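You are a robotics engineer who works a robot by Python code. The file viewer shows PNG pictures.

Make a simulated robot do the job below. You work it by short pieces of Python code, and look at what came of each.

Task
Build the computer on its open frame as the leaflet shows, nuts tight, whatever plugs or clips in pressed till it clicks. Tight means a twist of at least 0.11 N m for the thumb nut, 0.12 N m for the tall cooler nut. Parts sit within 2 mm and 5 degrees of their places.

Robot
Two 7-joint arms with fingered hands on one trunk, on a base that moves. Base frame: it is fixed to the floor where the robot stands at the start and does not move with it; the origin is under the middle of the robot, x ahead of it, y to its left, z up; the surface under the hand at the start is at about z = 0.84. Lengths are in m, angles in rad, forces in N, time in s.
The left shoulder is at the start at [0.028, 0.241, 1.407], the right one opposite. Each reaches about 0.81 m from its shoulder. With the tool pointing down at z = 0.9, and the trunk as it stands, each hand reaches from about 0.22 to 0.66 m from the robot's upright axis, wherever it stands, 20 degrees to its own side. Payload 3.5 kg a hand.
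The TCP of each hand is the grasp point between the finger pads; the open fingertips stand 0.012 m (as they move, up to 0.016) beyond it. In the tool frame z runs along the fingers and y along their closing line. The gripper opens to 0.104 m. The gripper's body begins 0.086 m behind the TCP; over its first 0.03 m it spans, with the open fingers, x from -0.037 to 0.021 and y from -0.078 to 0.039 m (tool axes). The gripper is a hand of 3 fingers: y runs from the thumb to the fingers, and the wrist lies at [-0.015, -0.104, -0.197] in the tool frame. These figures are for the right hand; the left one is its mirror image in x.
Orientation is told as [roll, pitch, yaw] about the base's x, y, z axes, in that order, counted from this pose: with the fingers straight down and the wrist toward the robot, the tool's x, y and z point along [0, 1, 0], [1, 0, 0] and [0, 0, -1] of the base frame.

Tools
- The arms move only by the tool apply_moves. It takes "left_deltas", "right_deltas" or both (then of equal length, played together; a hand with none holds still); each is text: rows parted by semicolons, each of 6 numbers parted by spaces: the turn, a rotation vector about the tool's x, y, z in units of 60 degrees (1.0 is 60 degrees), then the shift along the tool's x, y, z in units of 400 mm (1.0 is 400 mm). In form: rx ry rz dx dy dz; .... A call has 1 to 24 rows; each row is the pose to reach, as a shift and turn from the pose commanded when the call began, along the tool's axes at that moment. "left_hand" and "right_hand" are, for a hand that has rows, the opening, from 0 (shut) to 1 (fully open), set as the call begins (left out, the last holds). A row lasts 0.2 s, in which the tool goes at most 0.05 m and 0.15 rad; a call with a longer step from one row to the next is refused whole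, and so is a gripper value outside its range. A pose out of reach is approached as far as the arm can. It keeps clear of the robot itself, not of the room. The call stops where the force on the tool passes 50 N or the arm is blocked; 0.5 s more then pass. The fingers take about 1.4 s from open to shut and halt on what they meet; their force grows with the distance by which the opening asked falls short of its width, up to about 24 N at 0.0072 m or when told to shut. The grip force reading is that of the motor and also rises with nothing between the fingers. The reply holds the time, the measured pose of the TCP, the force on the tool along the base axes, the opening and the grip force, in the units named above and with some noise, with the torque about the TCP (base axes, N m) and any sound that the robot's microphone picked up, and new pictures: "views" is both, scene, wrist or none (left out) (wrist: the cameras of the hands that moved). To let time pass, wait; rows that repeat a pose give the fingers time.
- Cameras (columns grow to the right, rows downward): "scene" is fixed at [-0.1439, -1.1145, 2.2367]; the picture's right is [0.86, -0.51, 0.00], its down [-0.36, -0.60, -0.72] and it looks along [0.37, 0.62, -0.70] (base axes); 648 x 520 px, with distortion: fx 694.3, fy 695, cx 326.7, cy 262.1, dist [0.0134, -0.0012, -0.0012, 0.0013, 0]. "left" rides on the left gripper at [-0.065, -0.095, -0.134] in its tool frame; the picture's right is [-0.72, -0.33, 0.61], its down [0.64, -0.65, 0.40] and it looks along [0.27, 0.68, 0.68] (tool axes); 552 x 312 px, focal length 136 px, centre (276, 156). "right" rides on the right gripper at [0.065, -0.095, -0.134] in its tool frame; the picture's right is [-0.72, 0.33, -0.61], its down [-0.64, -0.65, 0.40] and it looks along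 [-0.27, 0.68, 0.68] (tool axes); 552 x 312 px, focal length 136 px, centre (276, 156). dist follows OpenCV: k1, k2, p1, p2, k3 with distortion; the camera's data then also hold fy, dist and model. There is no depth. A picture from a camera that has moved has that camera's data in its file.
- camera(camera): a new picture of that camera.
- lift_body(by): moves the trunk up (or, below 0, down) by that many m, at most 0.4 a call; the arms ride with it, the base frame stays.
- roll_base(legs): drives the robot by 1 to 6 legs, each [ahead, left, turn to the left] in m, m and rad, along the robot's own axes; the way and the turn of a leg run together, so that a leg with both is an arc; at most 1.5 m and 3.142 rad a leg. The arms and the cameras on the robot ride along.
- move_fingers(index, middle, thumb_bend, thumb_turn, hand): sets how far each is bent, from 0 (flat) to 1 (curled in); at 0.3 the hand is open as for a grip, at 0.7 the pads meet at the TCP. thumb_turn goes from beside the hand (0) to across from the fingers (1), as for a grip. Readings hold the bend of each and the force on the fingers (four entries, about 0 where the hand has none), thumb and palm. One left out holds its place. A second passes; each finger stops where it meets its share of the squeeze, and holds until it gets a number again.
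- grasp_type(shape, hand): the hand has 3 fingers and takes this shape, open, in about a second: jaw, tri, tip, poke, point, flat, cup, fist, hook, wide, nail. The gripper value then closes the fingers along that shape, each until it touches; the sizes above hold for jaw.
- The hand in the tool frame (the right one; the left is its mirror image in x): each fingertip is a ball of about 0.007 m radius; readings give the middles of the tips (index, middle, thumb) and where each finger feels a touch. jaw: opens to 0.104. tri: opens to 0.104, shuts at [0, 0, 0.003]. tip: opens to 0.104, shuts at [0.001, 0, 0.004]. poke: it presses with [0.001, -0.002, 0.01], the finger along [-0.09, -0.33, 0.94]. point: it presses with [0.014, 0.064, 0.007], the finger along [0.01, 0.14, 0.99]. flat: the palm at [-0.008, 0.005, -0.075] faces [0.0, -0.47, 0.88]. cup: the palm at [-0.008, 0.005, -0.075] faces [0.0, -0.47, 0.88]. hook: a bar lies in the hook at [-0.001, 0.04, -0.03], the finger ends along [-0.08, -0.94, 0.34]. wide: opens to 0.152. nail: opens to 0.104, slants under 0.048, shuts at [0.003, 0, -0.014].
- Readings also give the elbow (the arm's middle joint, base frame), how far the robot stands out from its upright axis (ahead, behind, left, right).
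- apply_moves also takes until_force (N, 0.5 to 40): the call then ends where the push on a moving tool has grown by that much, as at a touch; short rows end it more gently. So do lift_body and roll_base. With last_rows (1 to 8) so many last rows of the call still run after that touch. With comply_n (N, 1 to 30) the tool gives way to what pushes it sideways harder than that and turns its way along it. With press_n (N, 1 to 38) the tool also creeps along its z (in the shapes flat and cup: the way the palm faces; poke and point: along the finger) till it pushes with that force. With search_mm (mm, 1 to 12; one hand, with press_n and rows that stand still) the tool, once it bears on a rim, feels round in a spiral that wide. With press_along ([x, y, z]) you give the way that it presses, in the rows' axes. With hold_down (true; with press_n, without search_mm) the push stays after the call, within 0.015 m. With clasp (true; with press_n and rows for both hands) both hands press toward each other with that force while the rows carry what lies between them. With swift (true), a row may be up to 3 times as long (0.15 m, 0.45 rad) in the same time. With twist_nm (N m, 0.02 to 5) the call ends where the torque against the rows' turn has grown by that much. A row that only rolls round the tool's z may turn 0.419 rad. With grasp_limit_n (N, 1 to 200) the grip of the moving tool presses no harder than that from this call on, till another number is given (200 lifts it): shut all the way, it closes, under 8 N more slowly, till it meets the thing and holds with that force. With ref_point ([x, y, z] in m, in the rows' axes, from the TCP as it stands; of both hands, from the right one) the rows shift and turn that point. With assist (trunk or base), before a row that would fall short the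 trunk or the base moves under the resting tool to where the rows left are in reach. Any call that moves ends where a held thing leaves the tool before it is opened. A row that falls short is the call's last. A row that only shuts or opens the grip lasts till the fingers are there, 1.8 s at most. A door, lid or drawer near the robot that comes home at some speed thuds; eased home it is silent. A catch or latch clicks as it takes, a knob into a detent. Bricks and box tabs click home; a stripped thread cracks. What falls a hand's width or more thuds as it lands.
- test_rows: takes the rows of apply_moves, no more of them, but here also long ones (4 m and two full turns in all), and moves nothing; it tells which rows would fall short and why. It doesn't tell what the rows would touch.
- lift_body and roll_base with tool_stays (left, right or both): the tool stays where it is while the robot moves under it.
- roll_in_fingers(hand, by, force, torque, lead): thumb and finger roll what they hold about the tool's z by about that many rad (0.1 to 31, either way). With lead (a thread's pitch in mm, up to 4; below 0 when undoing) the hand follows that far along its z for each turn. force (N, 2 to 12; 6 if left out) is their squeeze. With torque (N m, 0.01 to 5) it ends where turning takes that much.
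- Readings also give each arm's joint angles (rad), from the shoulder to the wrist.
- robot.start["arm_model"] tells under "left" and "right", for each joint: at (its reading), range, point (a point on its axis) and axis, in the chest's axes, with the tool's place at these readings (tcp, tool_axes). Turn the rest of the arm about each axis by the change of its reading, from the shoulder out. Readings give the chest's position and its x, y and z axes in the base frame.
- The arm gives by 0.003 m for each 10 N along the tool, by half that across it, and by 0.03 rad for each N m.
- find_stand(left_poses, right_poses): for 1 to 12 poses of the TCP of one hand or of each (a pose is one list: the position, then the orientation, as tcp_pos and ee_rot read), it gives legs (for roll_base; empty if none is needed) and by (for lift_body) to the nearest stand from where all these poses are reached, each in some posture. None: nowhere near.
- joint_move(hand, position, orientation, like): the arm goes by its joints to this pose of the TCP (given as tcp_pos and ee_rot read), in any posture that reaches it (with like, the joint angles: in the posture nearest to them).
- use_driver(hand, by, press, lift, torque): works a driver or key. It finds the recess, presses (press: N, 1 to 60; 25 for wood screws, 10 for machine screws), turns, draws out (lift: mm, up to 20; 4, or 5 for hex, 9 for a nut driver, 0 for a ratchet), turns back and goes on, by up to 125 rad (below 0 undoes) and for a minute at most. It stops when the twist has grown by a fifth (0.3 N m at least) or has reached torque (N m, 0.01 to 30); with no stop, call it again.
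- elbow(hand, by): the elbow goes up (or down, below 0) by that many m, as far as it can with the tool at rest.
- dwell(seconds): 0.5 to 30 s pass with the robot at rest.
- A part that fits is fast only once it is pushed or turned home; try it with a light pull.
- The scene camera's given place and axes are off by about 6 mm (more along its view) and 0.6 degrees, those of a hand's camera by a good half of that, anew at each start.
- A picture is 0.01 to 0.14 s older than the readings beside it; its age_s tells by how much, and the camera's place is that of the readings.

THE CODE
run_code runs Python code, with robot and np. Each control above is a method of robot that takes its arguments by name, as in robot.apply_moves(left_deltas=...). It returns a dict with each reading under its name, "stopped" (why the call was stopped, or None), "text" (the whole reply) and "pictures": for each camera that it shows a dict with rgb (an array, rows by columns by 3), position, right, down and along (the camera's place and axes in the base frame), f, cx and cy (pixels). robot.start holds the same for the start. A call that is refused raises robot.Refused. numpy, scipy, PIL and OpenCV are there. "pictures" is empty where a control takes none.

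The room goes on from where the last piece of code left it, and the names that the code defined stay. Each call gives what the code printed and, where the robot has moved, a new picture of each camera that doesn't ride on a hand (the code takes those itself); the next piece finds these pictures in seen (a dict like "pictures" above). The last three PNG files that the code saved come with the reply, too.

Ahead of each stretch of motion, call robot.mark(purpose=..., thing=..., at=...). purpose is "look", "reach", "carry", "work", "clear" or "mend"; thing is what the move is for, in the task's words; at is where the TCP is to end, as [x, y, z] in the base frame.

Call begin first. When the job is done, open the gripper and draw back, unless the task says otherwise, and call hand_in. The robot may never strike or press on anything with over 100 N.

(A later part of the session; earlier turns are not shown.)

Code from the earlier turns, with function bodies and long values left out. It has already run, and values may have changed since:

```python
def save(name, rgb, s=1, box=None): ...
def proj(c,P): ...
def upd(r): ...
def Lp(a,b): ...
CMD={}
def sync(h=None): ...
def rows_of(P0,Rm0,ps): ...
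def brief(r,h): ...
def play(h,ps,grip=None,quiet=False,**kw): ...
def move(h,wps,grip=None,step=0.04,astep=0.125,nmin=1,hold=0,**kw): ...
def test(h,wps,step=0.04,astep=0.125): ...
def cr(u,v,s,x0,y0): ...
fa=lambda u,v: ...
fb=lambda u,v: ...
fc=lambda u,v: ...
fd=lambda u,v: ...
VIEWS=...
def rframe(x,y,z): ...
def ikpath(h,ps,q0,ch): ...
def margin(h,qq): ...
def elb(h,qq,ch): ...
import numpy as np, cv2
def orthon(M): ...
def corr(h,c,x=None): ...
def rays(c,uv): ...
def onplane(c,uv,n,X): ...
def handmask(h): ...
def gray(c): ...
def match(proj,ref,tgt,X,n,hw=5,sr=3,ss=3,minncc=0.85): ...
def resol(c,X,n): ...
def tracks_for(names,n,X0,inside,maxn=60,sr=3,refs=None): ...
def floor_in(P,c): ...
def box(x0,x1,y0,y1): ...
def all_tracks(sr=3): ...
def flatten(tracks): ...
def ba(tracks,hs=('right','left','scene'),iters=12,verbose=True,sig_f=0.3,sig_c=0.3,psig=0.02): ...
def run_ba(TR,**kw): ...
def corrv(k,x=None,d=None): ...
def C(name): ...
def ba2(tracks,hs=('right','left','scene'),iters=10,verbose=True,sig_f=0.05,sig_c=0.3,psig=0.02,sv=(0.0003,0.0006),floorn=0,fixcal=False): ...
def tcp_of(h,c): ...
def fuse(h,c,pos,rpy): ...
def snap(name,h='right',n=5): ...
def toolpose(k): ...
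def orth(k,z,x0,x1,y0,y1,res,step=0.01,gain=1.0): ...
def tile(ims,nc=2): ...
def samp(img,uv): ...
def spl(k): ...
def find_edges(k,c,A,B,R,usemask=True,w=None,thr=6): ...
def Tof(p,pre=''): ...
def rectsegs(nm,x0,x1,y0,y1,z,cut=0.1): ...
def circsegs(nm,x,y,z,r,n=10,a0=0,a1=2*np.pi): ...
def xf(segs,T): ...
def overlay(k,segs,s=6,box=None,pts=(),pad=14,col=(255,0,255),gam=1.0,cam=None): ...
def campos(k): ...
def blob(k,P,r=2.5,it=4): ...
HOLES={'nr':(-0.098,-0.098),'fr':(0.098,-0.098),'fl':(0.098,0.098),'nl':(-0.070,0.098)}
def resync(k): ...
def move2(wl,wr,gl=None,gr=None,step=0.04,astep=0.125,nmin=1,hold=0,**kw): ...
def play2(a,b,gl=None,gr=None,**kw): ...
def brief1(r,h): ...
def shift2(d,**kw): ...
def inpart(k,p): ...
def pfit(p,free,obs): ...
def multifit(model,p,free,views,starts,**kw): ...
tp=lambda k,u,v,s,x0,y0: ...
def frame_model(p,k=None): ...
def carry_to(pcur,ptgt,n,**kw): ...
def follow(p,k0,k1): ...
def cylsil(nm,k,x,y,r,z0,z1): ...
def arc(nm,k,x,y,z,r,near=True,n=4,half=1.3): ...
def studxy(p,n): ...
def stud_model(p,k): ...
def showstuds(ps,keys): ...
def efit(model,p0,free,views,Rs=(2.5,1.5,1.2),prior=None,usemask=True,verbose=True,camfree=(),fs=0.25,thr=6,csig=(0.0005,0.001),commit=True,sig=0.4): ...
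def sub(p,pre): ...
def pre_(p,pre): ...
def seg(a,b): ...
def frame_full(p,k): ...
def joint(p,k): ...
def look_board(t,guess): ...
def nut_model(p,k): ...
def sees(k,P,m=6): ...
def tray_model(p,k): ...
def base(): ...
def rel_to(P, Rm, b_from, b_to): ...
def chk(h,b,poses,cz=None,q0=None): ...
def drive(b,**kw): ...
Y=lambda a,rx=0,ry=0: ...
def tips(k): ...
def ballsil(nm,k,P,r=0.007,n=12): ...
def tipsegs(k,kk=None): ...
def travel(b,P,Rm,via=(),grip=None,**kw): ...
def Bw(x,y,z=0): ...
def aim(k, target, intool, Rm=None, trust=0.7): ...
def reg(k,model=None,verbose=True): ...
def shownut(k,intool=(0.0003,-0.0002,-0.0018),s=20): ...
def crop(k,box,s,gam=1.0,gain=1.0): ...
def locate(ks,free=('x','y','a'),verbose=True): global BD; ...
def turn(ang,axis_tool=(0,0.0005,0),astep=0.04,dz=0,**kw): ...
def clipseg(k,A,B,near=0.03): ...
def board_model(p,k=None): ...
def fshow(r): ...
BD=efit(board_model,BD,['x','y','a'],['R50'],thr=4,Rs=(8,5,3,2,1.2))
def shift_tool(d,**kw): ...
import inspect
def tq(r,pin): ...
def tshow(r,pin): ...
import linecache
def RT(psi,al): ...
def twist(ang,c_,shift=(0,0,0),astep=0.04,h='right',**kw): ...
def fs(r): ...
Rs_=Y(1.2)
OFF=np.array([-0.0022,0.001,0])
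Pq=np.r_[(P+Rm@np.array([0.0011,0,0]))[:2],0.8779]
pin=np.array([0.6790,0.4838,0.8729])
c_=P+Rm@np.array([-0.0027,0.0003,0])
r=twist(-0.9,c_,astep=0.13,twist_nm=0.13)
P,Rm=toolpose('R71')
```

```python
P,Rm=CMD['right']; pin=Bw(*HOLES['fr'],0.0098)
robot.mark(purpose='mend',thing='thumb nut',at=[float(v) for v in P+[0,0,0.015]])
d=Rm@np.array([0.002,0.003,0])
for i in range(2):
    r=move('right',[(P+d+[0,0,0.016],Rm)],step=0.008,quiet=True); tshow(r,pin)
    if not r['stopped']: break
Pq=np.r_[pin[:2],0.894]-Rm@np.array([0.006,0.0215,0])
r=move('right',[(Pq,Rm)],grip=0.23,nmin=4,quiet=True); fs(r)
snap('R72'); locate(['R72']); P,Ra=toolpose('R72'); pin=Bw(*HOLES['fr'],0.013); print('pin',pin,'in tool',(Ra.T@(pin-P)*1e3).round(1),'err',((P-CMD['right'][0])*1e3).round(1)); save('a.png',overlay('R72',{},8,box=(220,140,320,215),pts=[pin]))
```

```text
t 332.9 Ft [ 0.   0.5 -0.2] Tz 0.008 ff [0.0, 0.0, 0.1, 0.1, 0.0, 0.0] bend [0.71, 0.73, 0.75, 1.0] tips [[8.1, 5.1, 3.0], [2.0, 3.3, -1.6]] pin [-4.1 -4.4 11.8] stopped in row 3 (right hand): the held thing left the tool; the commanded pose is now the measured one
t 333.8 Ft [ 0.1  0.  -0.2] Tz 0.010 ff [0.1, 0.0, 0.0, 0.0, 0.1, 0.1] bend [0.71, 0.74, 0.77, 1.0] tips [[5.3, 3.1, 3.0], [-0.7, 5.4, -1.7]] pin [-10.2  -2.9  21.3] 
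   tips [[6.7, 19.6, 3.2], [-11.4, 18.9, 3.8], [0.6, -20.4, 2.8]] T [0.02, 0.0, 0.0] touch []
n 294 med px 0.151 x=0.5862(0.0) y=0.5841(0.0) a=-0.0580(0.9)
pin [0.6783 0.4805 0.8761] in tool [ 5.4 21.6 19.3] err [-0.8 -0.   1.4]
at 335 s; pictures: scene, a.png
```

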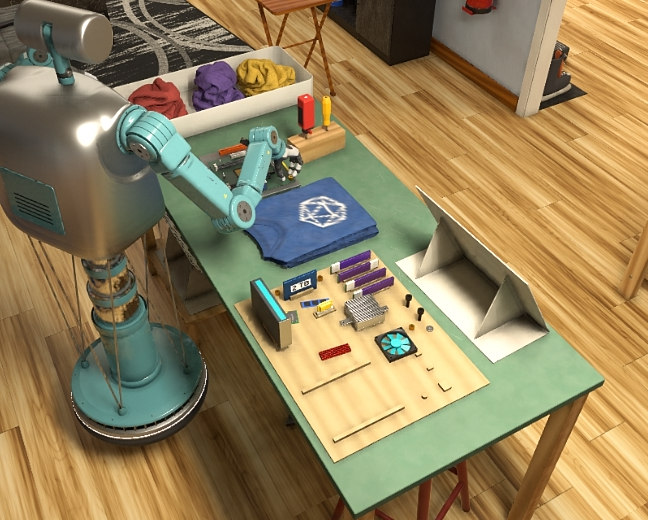

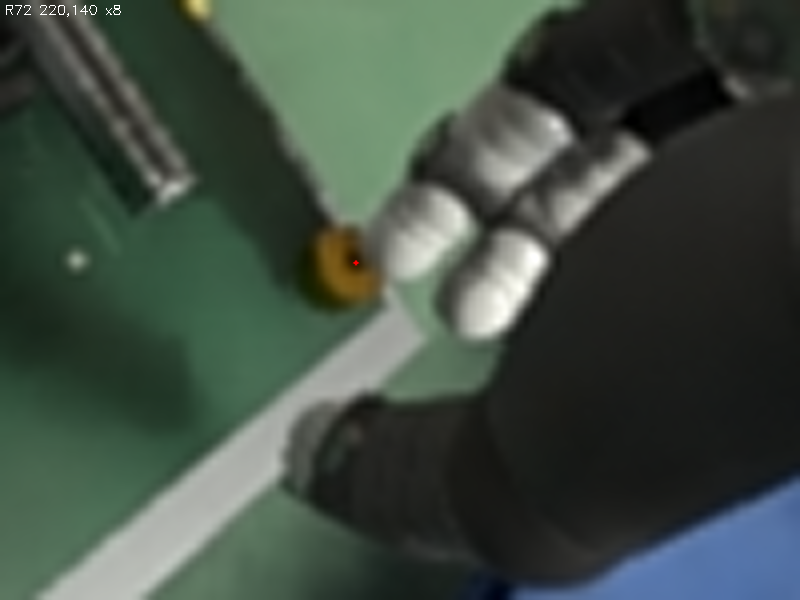

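```python
P,Rm=CMD['right']; Pq=P+Rm@np.array([-0.0032,0.002,0])
r=move('right',[(Pq-[0,0,0.004],Rm),(Pq-[0,0,0.013],Rm)],step=0.003,until_force=3.5,quiet=True); tshow(r,pin); fs(r)
P0=np.array(r['right_tcp_pos'])
for dx in (0.004,0.0045):
    P,Rm_=CMD['right']
    r=move('right',[(P+Rm@np.array([dx,0,0]),Rm_)],nmin=2,hold=2,press_n=5,quiet=True); tshow(r,pin); fs(r); print('   moved',(Rm.T@(np.array(r['right_tcp_pos'])-P0)*1e3).round(1),[l for l in r['text'].split('\n') if 'press' in l or 'crept' in l])
```

```text
t 336.7 Ft [-0.7 -0.7 -0.7] Tz 0.027 ff [1.8, 0.0, 0.1, 0.1, 0.0, 0.0] bend [0.61, 0.61, 0.61, 1.0] tips [[5.2, 18.3, 3.8], [0.6, -20.4, 2.8]] pin [ 8.8 18.7 10.9] stopped in row 5 (right hand): the force on the tool changed by as much as was asked; the commanded pose now lies on the row's line, as far along as the tool got
   tips [[5.2, 18.3, 3.8], [-11.4, 18.9, 3.8], [0.6, -20.4, 2.8]] T [0.02, -0.04, 0.02] touch [[7.5, 18.7, 11.7], None, None]
t 337.9 Ft [-4.  -0.5 -5.1] Tz -0.001 ff [8.1, 0.0, 0.1, 0.0, 0.0, 0.1] bend [0.62, 0.61, 0.61, 1.0] tips [[5.2, 18.3, 3.8], [0.6, -20.4, 2.8]] pin [ 7.7 18.1 10.4] 
   tips [[5.2, 18.3, 3.8], [-11.4, 18.9, 3.8], [0.6, -20.4, 2.8]] T [0.03, -0.11, -0.06] touch [[7.2, 19.1, 12.0], None, None]
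   moved [1.4 0.5 0.5] []
t 339.1 Ft [-10.6  -1.6  -5.6] Tz 0.005 ff [14.2, 0.0, 0.1, 0.0, 0.1, 0.0] bend [0.62, 0.61, 0.61, 1.0] tips [[5.2, 18.3, 3.8], [0.6, -20.4, 2.8]] pin [ 7.3 18.  10.4] 
   tips [[5.2, 18.3, 3.8], [-11.4, 18.9, 3.8], [0.6, -20.4, 2.8]] T [-0.06, -0.13, -0.18] touch [[8.7, 19.0, 11.8], None, None]
   moved [1.9 0.6 0.4] []
at 339 s; pictures: scene
```

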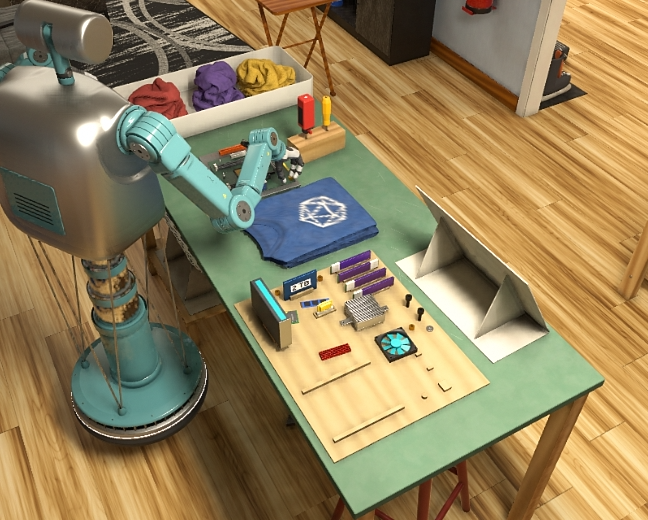

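```python
P,Rm_=CMD['right']; Pa=np.array(r['right_tcp_pos'])
r=move('right',[(np.r_[Pa[:2],P[2]+0.001],Rm),(Pa+[0,0,0.012],Rm)],step=0.007,quiet=True); tshow(r,pin)
snap('R73'); locate(['R73'])
nuts={'N1':(0.4116,0.0675),'N2':(0.5406,0.058),'N4':(0.656,-0.2158)}
res=[]
for k in VIEWS:
    for n,xy in nuts.items():
        c=C(k); Pn=np.r_[xy,0.855]; d=Pn-np.array(c['position']); D=np.linalg.norm(d)
        if d@np.array(c['along'])<=0: continue
        u=proj(c,Pn)[0]; H,W=c['rgb'].shape[:2]
        if 8<u[0]<W-8 and 8<u[1]<H-8:
            px=np.linalg.norm(proj(c,Pn+[0,0,0.013])[0]-u); res.append((px,k,n,D,np.degrees(np.arcsin(-d[2]/D)),u))
res.sort(key=lambda t:-t[0])
for t in res[:14]: print(round(t[0],1),t[1],t[2],round(t[3],2),round(t[4]),t[5].round())
```

```text
t 340.0 Ft [ 0.1  1.4 -0.4] Tz -0.023 ff [0.0, 0.1, 0.0, 0.0, 0.0, 0.0] bend [0.59, 0.61, 0.61, 1.0] tips [[7.3, 21.3, 5.3], [0.6, -20.4, 2.8]] pin [ 6.2 19.3 21. ] 
n 316 med px 0.159 x=0.5848(0.0) y=0.5842(0.0) a=-0.0611(1.0)
8.6 R29 N4 0.34 24 [366. 272.]
8.5 R28 N4 0.34 24 [366. 270.]
7.8 V10 N4 0.42 18 [95. 49.]
7.8 L12 N4 0.37 25 [189. 272.]
7.5 R30 N4 0.35 28 [352. 269.]
7.4 R27 N4 0.35 28 [351. 267.]
7.2 R36 N1 0.61 15 [420. 293.]
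7.0 R68 N1 0.6 15 [412. 290.]
6.9 L13 N4 0.38 28 [201. 270.]
6.9 R45 N1 0.59 15 [414. 285.]
6.5 L11 N4 0.39 30 [207. 271.]
6.4 R29 N1 0.29 28 [264.  89.]
6.4 R28 N1 0.3 28 [263.  88.]
6.1 R67 N4 0.8 11 [435. 296.]
at 340 s; pictures: scene
```

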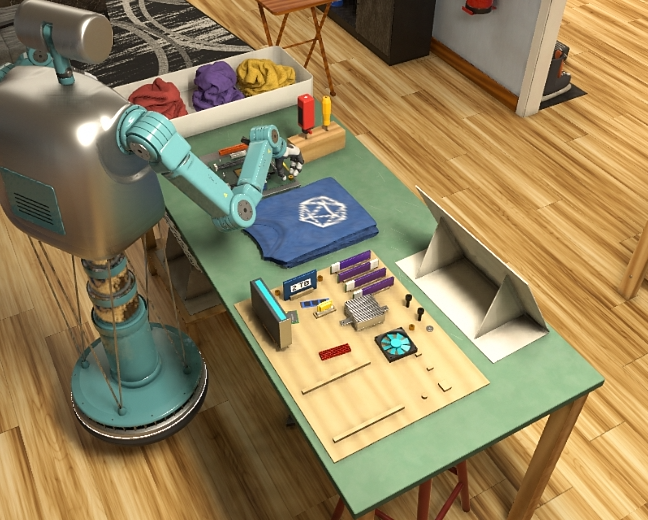

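```python
print(list(VIEWS.keys()))
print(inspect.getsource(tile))
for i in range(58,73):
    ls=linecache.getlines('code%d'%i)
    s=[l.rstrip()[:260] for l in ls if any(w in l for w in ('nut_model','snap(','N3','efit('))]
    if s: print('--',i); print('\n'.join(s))
def around(k,P,hw=16,s=10,**kw):
    u=proj(C(k),np.array(P))[0]; H,W=VIEWS[k][1]['rgb'].shape[:2]; x0=int(np.clip(u[0]-hw,0,W-2*hw)); y0=int(np.clip(u[1]-hw,0,H-2*hw)); return crop(k,(x0,y0,x0+2*hw,y0+2*hw),s,**kw)
ims=[around(k,np.r_[nuts[n],0.855]) for k,n in (('R29','N4'),('V10','N4'),('L12','N4'),('R30','N4'),('R29','N1'),('R27','N1'))]
save('a.png',np.vstack([np.hstack(ims[:3]),np.hstack(ims[3:])]))
ims=[around(k,Bw(*HOLES['fr'],0.008)+d,gam=0.7) for k,d in (('R73',0),('R72',0),('R69',0),('R64',0),('R55',0),('R57',0))]
save('b.png',np.vstack([np.hstack(ims[:3]),np.hstack(ims[3:])]))
```

```text
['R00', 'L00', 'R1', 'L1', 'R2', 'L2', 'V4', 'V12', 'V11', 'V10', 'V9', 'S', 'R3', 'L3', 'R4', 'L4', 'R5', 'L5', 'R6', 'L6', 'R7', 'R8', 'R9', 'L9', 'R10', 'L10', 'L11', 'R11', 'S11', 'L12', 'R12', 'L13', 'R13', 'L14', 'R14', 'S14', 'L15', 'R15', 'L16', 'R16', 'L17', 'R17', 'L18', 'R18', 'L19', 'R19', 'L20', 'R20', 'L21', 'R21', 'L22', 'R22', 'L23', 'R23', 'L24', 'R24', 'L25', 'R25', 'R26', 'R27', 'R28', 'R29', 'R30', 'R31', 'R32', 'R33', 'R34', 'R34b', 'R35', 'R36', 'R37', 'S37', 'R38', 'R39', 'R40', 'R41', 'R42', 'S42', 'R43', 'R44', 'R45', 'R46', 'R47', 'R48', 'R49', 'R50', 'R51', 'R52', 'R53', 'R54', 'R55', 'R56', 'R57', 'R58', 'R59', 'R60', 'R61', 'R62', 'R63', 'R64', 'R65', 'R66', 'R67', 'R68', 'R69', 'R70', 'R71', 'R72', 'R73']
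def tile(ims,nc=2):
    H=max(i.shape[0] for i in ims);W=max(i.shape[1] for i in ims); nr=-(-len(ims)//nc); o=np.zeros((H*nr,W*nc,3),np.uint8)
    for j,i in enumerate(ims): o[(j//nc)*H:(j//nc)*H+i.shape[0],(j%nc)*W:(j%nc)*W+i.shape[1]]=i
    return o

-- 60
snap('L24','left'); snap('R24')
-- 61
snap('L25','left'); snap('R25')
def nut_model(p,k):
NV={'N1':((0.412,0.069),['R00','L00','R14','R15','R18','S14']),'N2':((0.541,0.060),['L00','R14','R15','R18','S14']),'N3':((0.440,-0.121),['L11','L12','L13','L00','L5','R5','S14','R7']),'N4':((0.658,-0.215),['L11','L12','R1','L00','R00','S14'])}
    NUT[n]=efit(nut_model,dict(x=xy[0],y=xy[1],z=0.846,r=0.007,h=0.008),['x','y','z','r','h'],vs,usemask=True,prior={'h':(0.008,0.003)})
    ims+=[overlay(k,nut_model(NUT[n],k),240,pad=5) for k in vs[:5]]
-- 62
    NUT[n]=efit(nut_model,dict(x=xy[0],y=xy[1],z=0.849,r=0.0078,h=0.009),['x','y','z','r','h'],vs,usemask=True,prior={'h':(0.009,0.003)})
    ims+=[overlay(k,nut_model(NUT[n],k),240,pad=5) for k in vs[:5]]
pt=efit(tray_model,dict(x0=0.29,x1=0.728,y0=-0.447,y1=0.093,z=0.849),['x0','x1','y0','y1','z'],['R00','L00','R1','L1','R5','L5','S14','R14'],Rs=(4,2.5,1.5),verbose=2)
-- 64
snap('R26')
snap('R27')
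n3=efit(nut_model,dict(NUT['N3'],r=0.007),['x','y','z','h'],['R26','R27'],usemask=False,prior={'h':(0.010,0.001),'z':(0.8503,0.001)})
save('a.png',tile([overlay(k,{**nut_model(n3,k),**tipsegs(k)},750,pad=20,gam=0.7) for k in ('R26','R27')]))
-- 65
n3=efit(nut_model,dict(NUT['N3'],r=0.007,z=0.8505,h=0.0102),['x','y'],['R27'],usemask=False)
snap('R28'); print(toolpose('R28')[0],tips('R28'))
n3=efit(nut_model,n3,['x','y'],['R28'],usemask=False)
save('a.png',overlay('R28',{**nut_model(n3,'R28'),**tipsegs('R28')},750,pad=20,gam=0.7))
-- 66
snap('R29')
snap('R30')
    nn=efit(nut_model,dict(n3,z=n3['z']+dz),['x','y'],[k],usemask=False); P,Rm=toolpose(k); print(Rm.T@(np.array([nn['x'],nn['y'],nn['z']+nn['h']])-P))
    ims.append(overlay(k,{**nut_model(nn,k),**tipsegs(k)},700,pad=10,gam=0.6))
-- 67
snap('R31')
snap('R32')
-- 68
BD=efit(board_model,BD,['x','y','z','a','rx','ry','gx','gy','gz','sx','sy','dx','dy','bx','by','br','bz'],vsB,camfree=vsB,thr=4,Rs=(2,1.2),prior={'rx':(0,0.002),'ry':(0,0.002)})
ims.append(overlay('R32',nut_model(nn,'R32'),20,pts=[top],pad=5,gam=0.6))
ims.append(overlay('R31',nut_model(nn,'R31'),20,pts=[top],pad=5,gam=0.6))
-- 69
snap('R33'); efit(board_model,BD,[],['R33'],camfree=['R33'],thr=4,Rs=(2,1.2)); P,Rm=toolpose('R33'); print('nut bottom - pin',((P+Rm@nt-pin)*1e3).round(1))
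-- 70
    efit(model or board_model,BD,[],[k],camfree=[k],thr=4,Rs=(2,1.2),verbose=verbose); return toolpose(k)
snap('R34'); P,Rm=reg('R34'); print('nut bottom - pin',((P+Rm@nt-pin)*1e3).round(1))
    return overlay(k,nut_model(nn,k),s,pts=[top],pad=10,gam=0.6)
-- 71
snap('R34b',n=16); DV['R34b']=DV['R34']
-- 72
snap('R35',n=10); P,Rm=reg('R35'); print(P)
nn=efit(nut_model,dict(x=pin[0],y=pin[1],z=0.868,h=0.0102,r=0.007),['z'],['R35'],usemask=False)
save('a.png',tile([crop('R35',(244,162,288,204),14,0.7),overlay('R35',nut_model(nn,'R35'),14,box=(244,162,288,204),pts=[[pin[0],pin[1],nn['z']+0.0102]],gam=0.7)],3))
at 340 s; pictures: a.png, b.png
```

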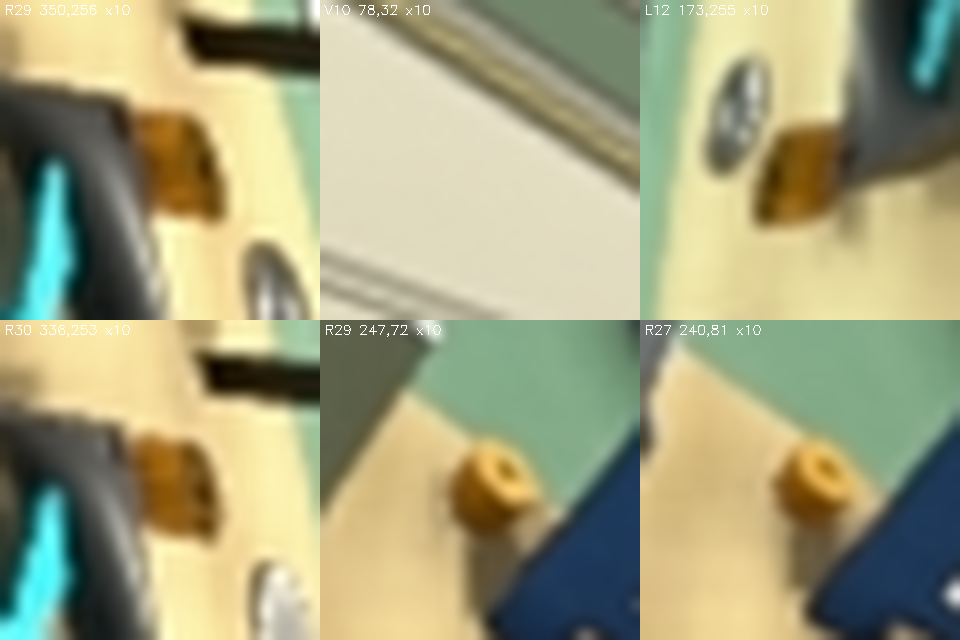

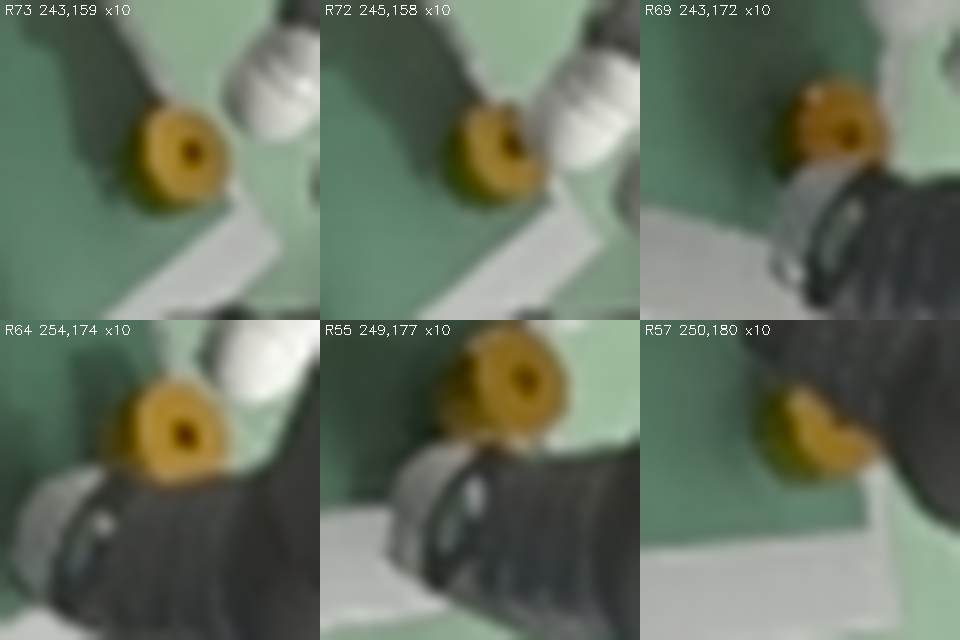

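```python
def nutz(k,B0,hole='fr'):
    B=efit(board_model,B0,['x','y','a'],[k],thr=4,Rs=(5,3,2,1.2),verbose=False)
    T=Tof(B); pn=T[0]+T[1]@np.array([*HOLES[hole],0])
    u,dm=blob(k,pn+[0,0,0.013],r=2.0)
    zs=np.arange(0.008,0.02,0.0001); uv=proj(C(k),np.array([pn+[0,0,z] for z in zs])); e=np.linalg.norm(uv-u,axis=1); j=e.argmin()
    nn=efit(nut_model,dict(x=pn[0],y=pn[1],z=pn[2]+0.003,h=0.0102,r=0.007),['z'],[k],usemask=False,verbose=False)
    return B,zs[j],e[j],nn['z']-pn[2],pn,nn
B0=dict(BD,x=0.5845,y=0.590,a=-0.02); ims=[]
for k in ('R35','R36','R37','R38','R41','R42','R45','R50','R54','R55','R62','R63','R64','R69','R72','R73'):
    if k in('R62',): B0=dict(BD,y=0.587,a=-0.046)
    try:
        B,zh,e,zb,pn,nn=nutz(k,B0); B0=B; print(k,'board',np.round([B['x'],B['y'],B['a']],4),'hole z %.1f (%.2f px)'%(zh*1e3,e),'head bottom %.1f'%(zb*1e3))
        u=proj(C(k),pn+[0,0,0.01])[0].astype(int); ims.append(overlay(k,nut_model(nn,k),8,box=(u[0]-14,u[1]-14,u[0]+14,u[1]+14),gam=0.7))
    except Exception as ex: print(k,ex)
save('a.png',tile(ims,4))
```

```text
R35 board [ 0.5853  0.5943 -0.0027] hole z 14.3 (0.24 px) head bottom 3.9
R36 board [ 0.5849  0.5944 -0.0142] hole z 13.2 (2.46 px) head bottom 6.0
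R37 board [ 0.5847  0.5927 -0.0143] hole z 13.4 (0.41 px) head bottom 2.9
R38 board [ 0.5846  0.5928 -0.0144] hole z 13.4 (0.39 px) head bottom 2.9
R41 board [ 0.5862  0.5949 -0.0188] hole z 14.0 (0.91 px) head bottom 3.2
R42 board [ 0.5855  0.5939 -0.0158] hole z 13.0 (0.28 px) head bottom 2.5
R45 board [ 0.5862  0.5883 -0.0219] hole z 11.9 (0.04 px) head bottom 3.4
R50 board [ 0.5852  0.5926 -0.0181] hole z 12.9 (0.15 px) head bottom 2.9
R54 board [ 0.584   0.5925 -0.0169] hole z 13.7 (0.28 px) head bottom 3.4
R55 board [ 0.5841  0.5925 -0.0171] hole z 14.0 (0.14 px) head bottom 3.6
R62 board [ 0.5856  0.5871 -0.0483] hole z 13.3 (1.78 px) head bottom 3.2
R63 board [ 0.5857  0.587  -0.0426] hole z 11.9 (0.21 px) head bottom 2.2
R64 board [ 0.5848  0.5877 -0.0457] hole z 13.5 (0.03 px) head bottom 3.3
R69 board [ 0.5847  0.5856 -0.0465] hole z 14.6 (0.33 px) head bottom 4.6
R72 board [ 0.5862  0.5841 -0.058 ] hole z 13.5 (0.42 px) head bottom 3.1
R73 board [ 0.5848  0.5842 -0.0611] hole z 14.4 (0.28 px) head bottom 3.7
at 340 s; pictures: a.png
```

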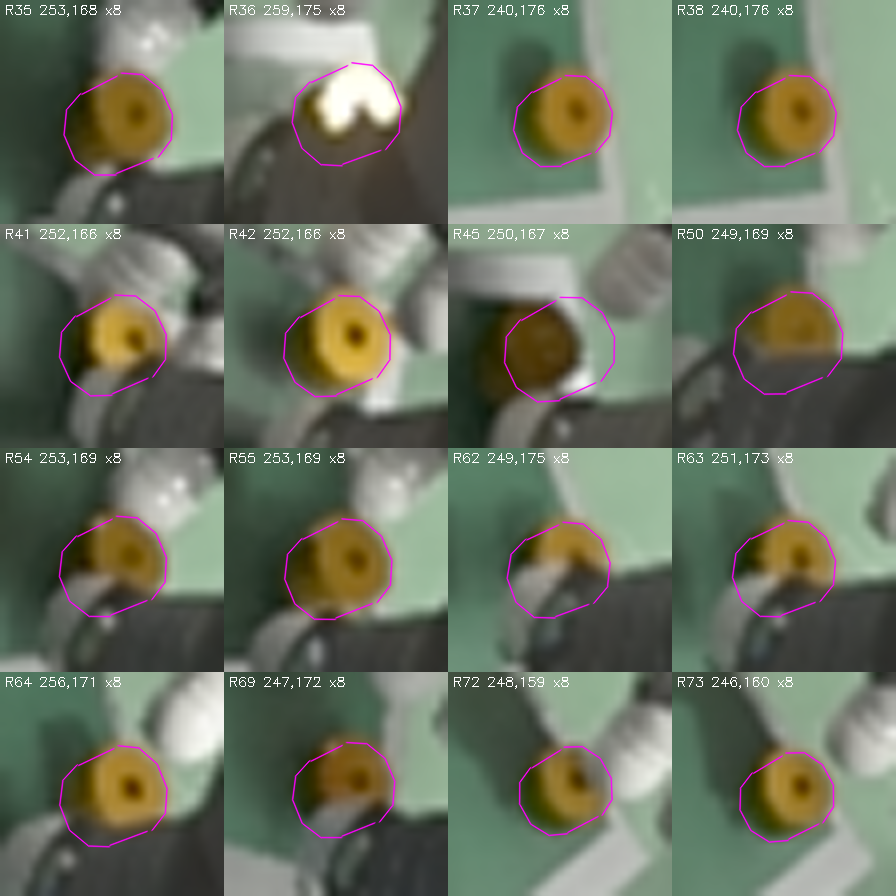

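```python
pin=np.array([0.6776,0.4806,0.8729]); Rs_=Y(0.7); Pq=np.r_[pin[:2],0.877]-Rs_@np.array([0.0002,-0.0004,0])
robot.mark(purpose='reach',thing='thumb nut',at=[float(v) for v in Pq])
r=upd(robot.grasp_type(shape='tip',hand='right'))
r=move('right',[(Pq+[0,0,0.015],Rs_)],grip=0.21,nmin=5,quiet=True); fs(r)
snap('R74'); locate(['R74']); P,Ra=toolpose('R74'); pin=Bw(*HOLES['fr'],0.013); print('pin',pin,'in tool',(Ra.T@(pin-P)*1e3).round(1),'err',((P-CMD['right'][0])*1e3).round(1)); save('a.png',overlay('R74',{},8,box=(220,140,320,215),pts=[pin]))
```

```text
tips [[1.2, 17.0, 3.0], [-9.1, -4.3, -48.2], [0.7, -20.4, 1.7]] T [0.01, 0.0, 0.0] touch []
n 319 med px 0.202 x=0.5857(0.0) y=0.5842(0.0) a=-0.0667(0.9)
pin [0.677  0.4799 0.8761] in tool [ 1.  -0.7 14.5] err [ 0.  -1.1 -1.4]
at 343 s; pictures: scene, a.png
```

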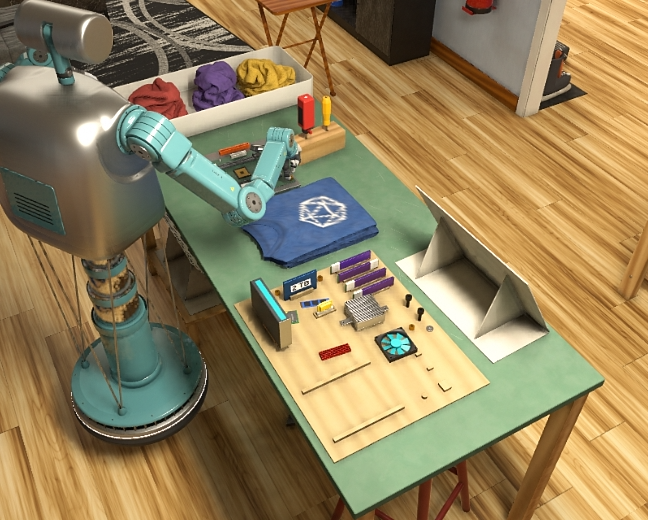

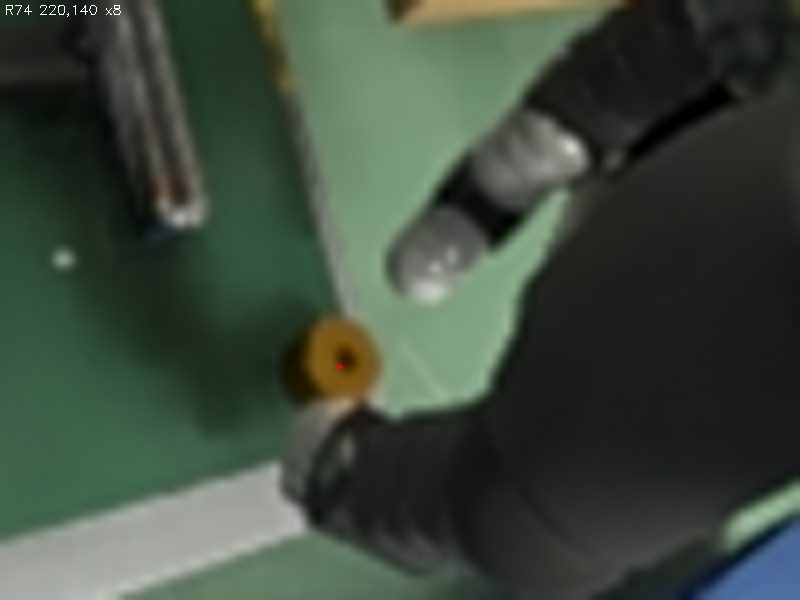

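```python
P,Rm=CMD['right']; Pq=np.r_[(P+Rm@np.array([0.0005,0.0010,0]))[:2],0.8783]
r=move('right',[(Pq,Rs_)],step=0.006,until_force=3,quiet=True); tshow(r,pin); print(r['right_tcp_pos'])
robot.mark(purpose='work',thing='thumb nut',at=[float(v) for v in Pq])
t0=r['time']
r=upd(robot.roll_in_fingers(hand='right',by=9,force=10,torque=0.06,lead=0.1)); brief(r,'right'); fs(r); print('dur',r['time']-t0); sync('right')
snap('R75'); B,zh,e,zb,pn,nn=nutz('R75',BD); BD=B; P,Ra=toolpose('R75'); pin=Bw(*HOLES['fr'],0.013); print('pin',pin,'in tool',(Ra.T@(pin-P)*1e3).round(1),'hole z',zh,e,zb); save('a.png',overlay('R75',{},8,box=(220,140,320,215),pts=[pin]))
```

```text
t 343.6 Ft [-0.2 -0.3 -0.7] Tz -0.010 ff [0.0, 0.0, 0.0, 0.0, 0.0, 0.1] bend [0.62, 0.93, 0.61, 1.0] tips [[-0.1, 16.9, 3.3], [-0.9, -18.9, 2.6]] pin [-0.7 -1.7 -0.4] 
[0.6778, 0.4815, 0.8757]
t 366.1 stop: the twist at the wrist rose to the torque asked for | P [0.6782 0.4823 0.8736] rpy [-0.003  0.001  0.108] F [0.8, 1.0, 0.2] T [-0.02, 0.01, -0.02] w 0.0164 gf 0.0 [0.0, 0.0, 0.1, 0.1, 0.6, 0.0]
    left_mean force : [0.09, -0.01, 0.17]
    right_mean force : [-0.05, -0.05, 0.43]
    right_touch : [None, None, [-0.0002, -0.0216, 0.0123]]
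    fingers rolled : 1.361
    strokes : 4
   tips [[1.4, 12.8, 3.8], [-8.3, -2.6, -59.3], [-3.3, -18.8, 3.2]] T [-0.02, 0.01, -0.02] touch [None, None, [-0.2, -21.6, 12.3]]
dur 22.5
pin [0.677  0.4805 0.8761] in tool [-1.3 -1.6 -1.7] hole z 0.01289999999999997 0.5747934985986984 0.002469441635502667
at 366 s; pictures: scene, a.png
```

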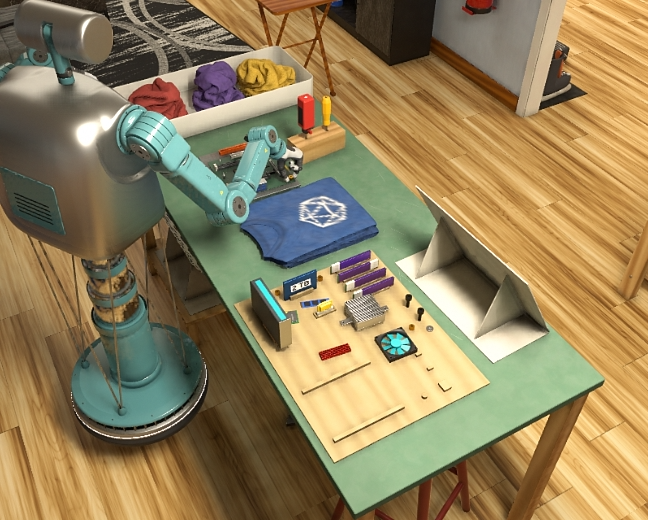

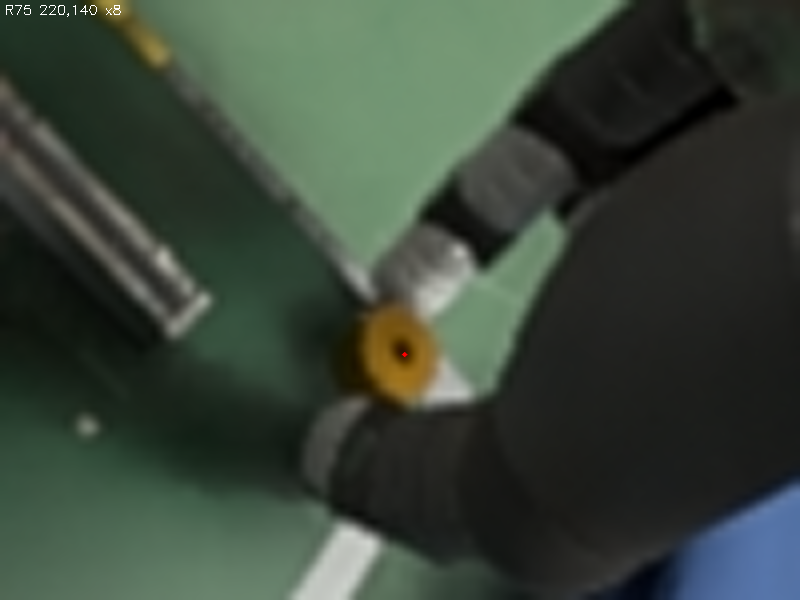

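```python
P,Rm=CMD['right']; Rs_=Y(0.8); pin=np.array([0.6772,0.4807,0.8729]); Pq=np.r_[pin[:2],0.8768]-Rs_@np.array([0.0002,-0.0004,0])
r=move('right',[(P+[0,0,0.002],Rm),(Pq,Rs_)],grip=0.2,astep=0.14,quiet=True); tshow(r,pin); print(r['right_tcp_pos'])
r=move('right',[CMD['right']],grip=0,hold=2,grasp_limit_n=5,quiet=True); tshow(r,pin); fs(r); print(r['right_tcp_pos'],r['right_finger_force'])
for i in range(2):
    r=shift_tool([0,0,-0.0017],hold=3,quiet=True); tshow(r,pin); fs(r); print(r['right_tcp_pos'])
```

```text
t 367.6 Ft [ 0.4 -0.8  0.6] Tz 0.029 ff [0.0, 0.0, 0.1, 0.1, 0.0, 0.0] bend [0.61, 0.93, 0.62, 1.0] tips [[0.0, 17.2, 4.6], [-0.6, -19.1, 2.9]] pin [ 0.8 -0.2  4.3] 
[0.6779, 0.4803, 0.8772]
t 368.9 Ft [-0.2  0.2 -0.4] Tz -0.040 ff [4.2, 0.0, 0.0, 0.0, 3.8, 0.0] bend [0.65, 0.96, 0.66, 1.0] tips [[1.4, 12.6, 4.8], [0.4, -14.3, 3.4]] pin [ 1.1 -0.3  4.5] 
   tips [[1.4, 12.6, 4.8], [-7.9, -3.6, -51.6], [0.4, -14.3, 3.4]] T [-0.02, 0.0, -0.04] touch [[1.6, 6.9, 4.9], None, [0.2, -8.1, 3.7]]
[0.6782, 0.4802, 0.8774] 3.0
t 369.9 Ft [-0.4  0.3  1.3] Tz -0.031 ff [3.8, 0.1, 0.1, 0.0, 3.6, 0.0] bend [0.65, 0.97, 0.65, 1.0] tips [[1.4, 12.6, 4.8], [0.4, -14.3, 3.4]] pin [ 0.4 -1.3  5.2] 
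   tips [[1.4, 12.6, 4.8], [-8.2, -4.3, -52.6], [0.4, -14.3, 3.4]] T [-0.03, -0.02, -0.03] touch [[1.9, 6.8, 4.5], None, [0.7, -8.0, 3.2]]
[0.6784, 0.4814, 0.8781]
t 371.1 Ft [-0.6  1.4 -0.9] Tz -0.029 ff [4.4, 0.0, 0.0, 0.1, 1.3, 0.0] bend [0.71, 0.99, 0.66, 1.0] tips [[1.1, 5.6, 2.8], [0.5, -9.4, 1.8]] pin [ 0.3  0.6 11. ] 
   tips [[1.1, 5.6, 2.8], [-7.6, -3.1, -55.3], [0.5, -9.4, 1.8]] T [0.02, -0.07, -0.03] touch [[0.6, 5.9, 8.6], None, [1.0, -8.7, 8.6]]
[0.6769, 0.48, 0.8839]
at 371 s; pictures: scene
```

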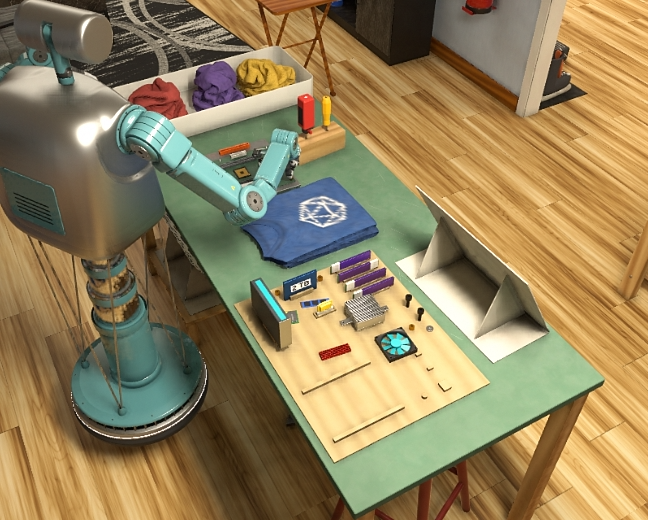

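```python
P,Rm=CMD['right']; pin=np.array([0.6772,0.4807,0.8729]); Rs_=Y(0.9); OFF=np.array([-0.0012,0.0003,0]); Pq=np.r_[pin[:2],0.877]-Rs_@OFF
robot.mark(purpose='mend',thing='thumb nut',at=[float(v) for v in Pq])
r=move('right',[(Pq+[0,0,0.016],Rs_)],grip=0.2,grasp_limit_n=200,step=0.008,quiet=True)
r=upd(robot.grasp_type(shape='jaw',hand='right'))
r=move('right',[(Pq+[0,0,0.014],Rs_)],grip=0.2,nmin=4,quiet=True); fs(r)
snap('R76'); B,zh,e,zb,pn,nn=nutz('R76',BD); BD=B; P,Ra=toolpose('R76'); pin=Bw(*HOLES['fr'],0.0133); print('pin',pin,'in tool',(Ra.T@(pin-P)*1e3).round(1),'hole z',zh,e,zb,'err',((P-CMD['right'][0])*1e3).round(1)); save('a.png',overlay('R76',{},8,box=(220,140,320,215),pts=[pin]))
```

```text
tips [[6.0, 16.9, 3.8], [-10.1, 17.1, 4.8], [0.5, -18.4, 1.8]] T [-0.01, -0.03, -0.01] touch []
pin [0.6777 0.4808 0.8764] in tool [-0.3  0.3 16.2] hole z 0.012699999999999972 0.5632595881803413 0.0034319734114306444 err [ 1.1 -0.5  1.6]
at 375 s; pictures: scene, a.png
```

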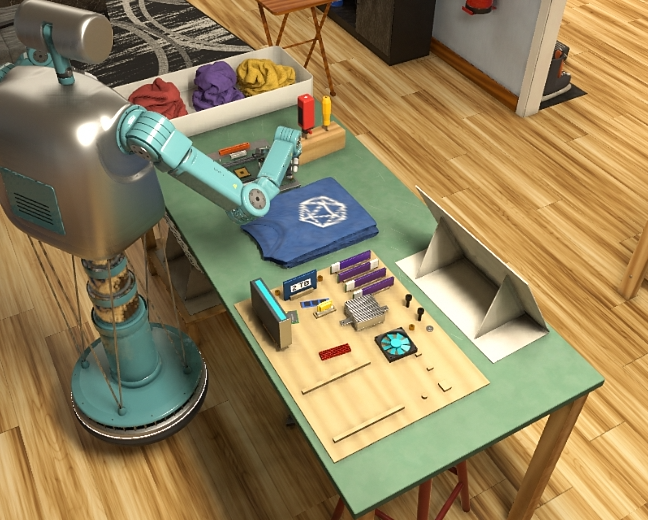

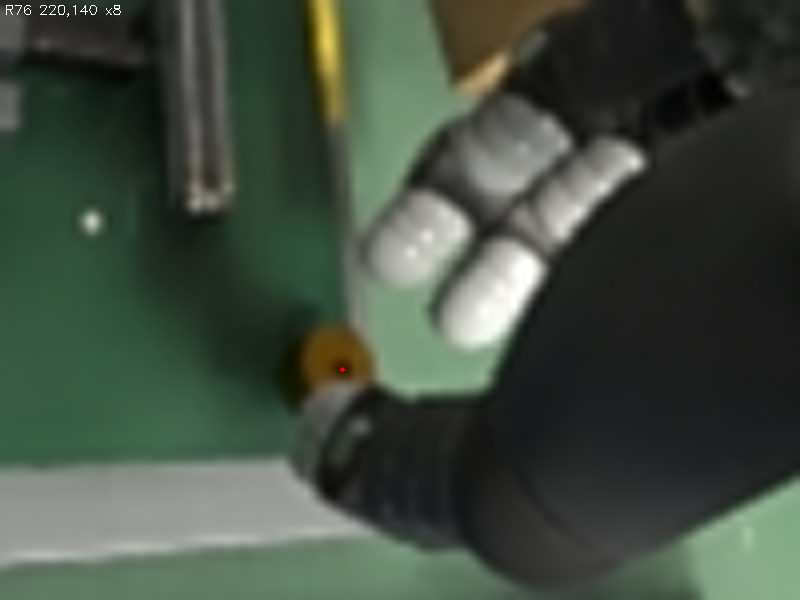

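```python
P,Rm=CMD['right']; Pq=np.r_[(P+Rm@np.array([0.001,0.0002,0]))[:2],0.8735]
r=move('right',[(Pq,Rs_)],step=0.004,until_force=2,quiet=True); tshow(r,pin); fs(r); print(r['right_tcp_pos'],CMD['right'][0])
robot.mark(purpose='work',thing='thumb nut',at=[float(v) for v in Pq])
r=move('right',[CMD['right']],grip=0,hold=4,press_n=2,quiet=True); tshow(r,pin); fs(r); print(r['right_tcp_pos'],r['right_finger_force'],r['right_gripper_width']); print([l for l in r['text'].split('\n') if l.split(':')[0] not in robot.start])
snap('R77'); B,zh,e,zb,pn,nn=nutz('R77',BD); BD=B; P,Ra=toolpose('R77'); pin=Bw(*HOLES['fr'],0.0133); print('pin',pin,'in tool',(Ra.T@(pin-P)*1e3).round(1),'err',((P-CMD['right'][0])*1e3).round(1)); save('a.png',overlay('R77',{},8,box=(220,140,320,215),pts=[pin]))
```

```text
t 376.8 Ft [-0.5 -0.1 -0.3] Tz -0.001 ff [0.1, 0.1, 0.0, 0.0, 0.0, 0.1] bend [0.62, 0.62, 0.61, 1.0] tips [[6.0, 16.9, 3.8], [0.5, -18.4, 1.8]] pin [-0.5 -1.5 -1.4] 
   tips [[6.0, 16.9, 3.8], [-10.1, 17.1, 4.8], [0.5, -18.4, 1.8]] T [-0.02, 0.03, 0.0] touch []
[0.6782, 0.4823, 0.875] [0.6754 0.482  0.8735]
t 379.8 Ft [ 3.6 -1.9 -2.9] Tz -0.002 ff [26.2, 26.4, 0.1, 0.0, 18.4, 0.0] bend [0.71, 0.7, 0.66, 1.0] tips [[6.3, 3.3, 3.0], [2.3, -10.7, 2.2]] pin [-5.2  1.6 -1.3] 
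   tips [[6.3, 3.3, 3.0], [-13.5, 6.0, 4.1], [2.3, -10.7, 2.2]] T [0.01, -0.07, 0.0] touch [[3.1, 3.2, 2.4], [-10.7, 4.2, 4.8], [1.3, -5.1, 2.1]]
[0.6726, 0.4828, 0.8751] 24.3 0.0019
['left_mean force: [0.08, 0.12, -0.06]', 'right_mean force: [-4.01, 0.74, 2.9]', 'right_touch: [[0.0031, 0.0032, 0.0024], [-0.0107, 0.0042, 0.0048], [0.0013, -0.0051, 0.0021]]', "right joints allow a turn about the tool's z of: [2.618, -1.222]"]
pin [0.6765 0.4804 0.8764] in tool [-4.6  0.4 -1.7] err [-2.7  1.   1.2]
at 380 s; pictures: scene, a.png
```

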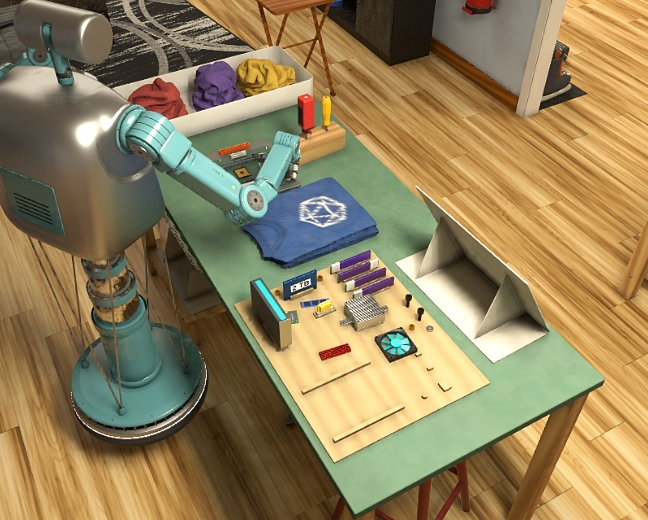

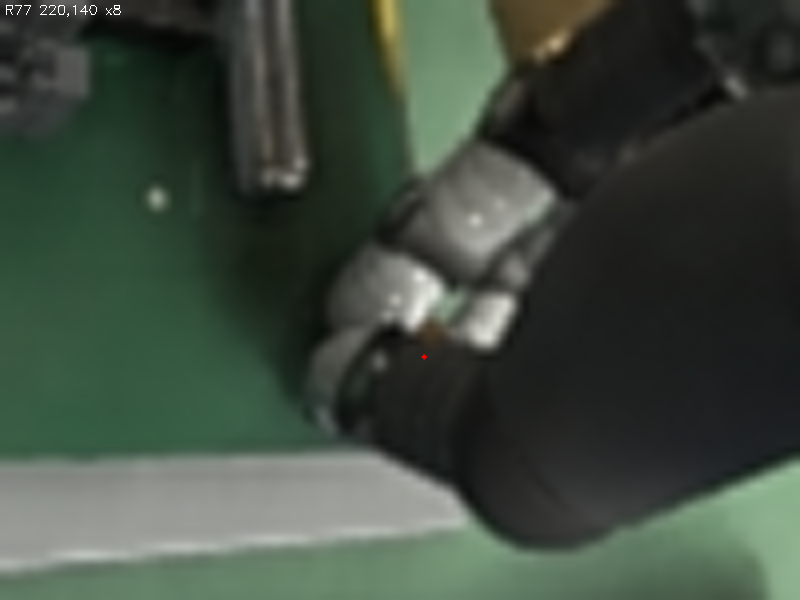

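```python
pin=np.array([0.6765,0.4806,0.8729])
P,Rm=CMD['right']; c_=P+Rm@np.array([-0.0025,-0.0003,0])
r=twist(-0.45,c_,shift=Rm@np.array([0.0015,-0.0008,0]),astep=0.09,twist_nm=0.15); tshow(r,pin); fs(r); print(r['right_ee_rot'],r['right_tcp_pos'],r['right_finger_force'])
snap('R78'); locate(['R78']); P,Rm=toolpose('R78'); print('pin in tool',(Rm.T@(Bw(*HOLES['fr'],0.0133)-P)*1e3).round(1),'err',((P-CMD['right'][0])*1e3).round(1)); save('a.png',overlay('R78',{},8,box=(220,140,320,215),pts=[Bw(*HOLES['fr'],0.013)]))
```

```text
t 381.2 Ft [6.  5.  0.9] Tz 0.027 ff [0.1, 21.1, 0.0, 0.0, 0.1, 0.0] bend [0.72, 0.68, 0.68, 0.99] tips [[5.2, 1.7, 3.2], [7.1, -1.9, -1.0]] pin [-5.2 -2.1  2.3] 
   tips [[5.2, 1.7, 3.2], [-11.5, 9.2, 5.3], [7.1, -1.9, -1.0]] T [-0.04, -0.12, 0.04] touch [None, [-8.9, 6.5, 4.5], None]
[-0.002, -0.004, 0.46] [0.6761, 0.4862, 0.8752] 23.6
n 324 med px 0.187 x=0.5860(0.0) y=0.5845(0.0) a=-0.0593(1.0)
pin in tool [-5.6 -0.2 -1.1] err [1.1 3.1 1.7]
at 381 s; pictures: scene, a.png
```

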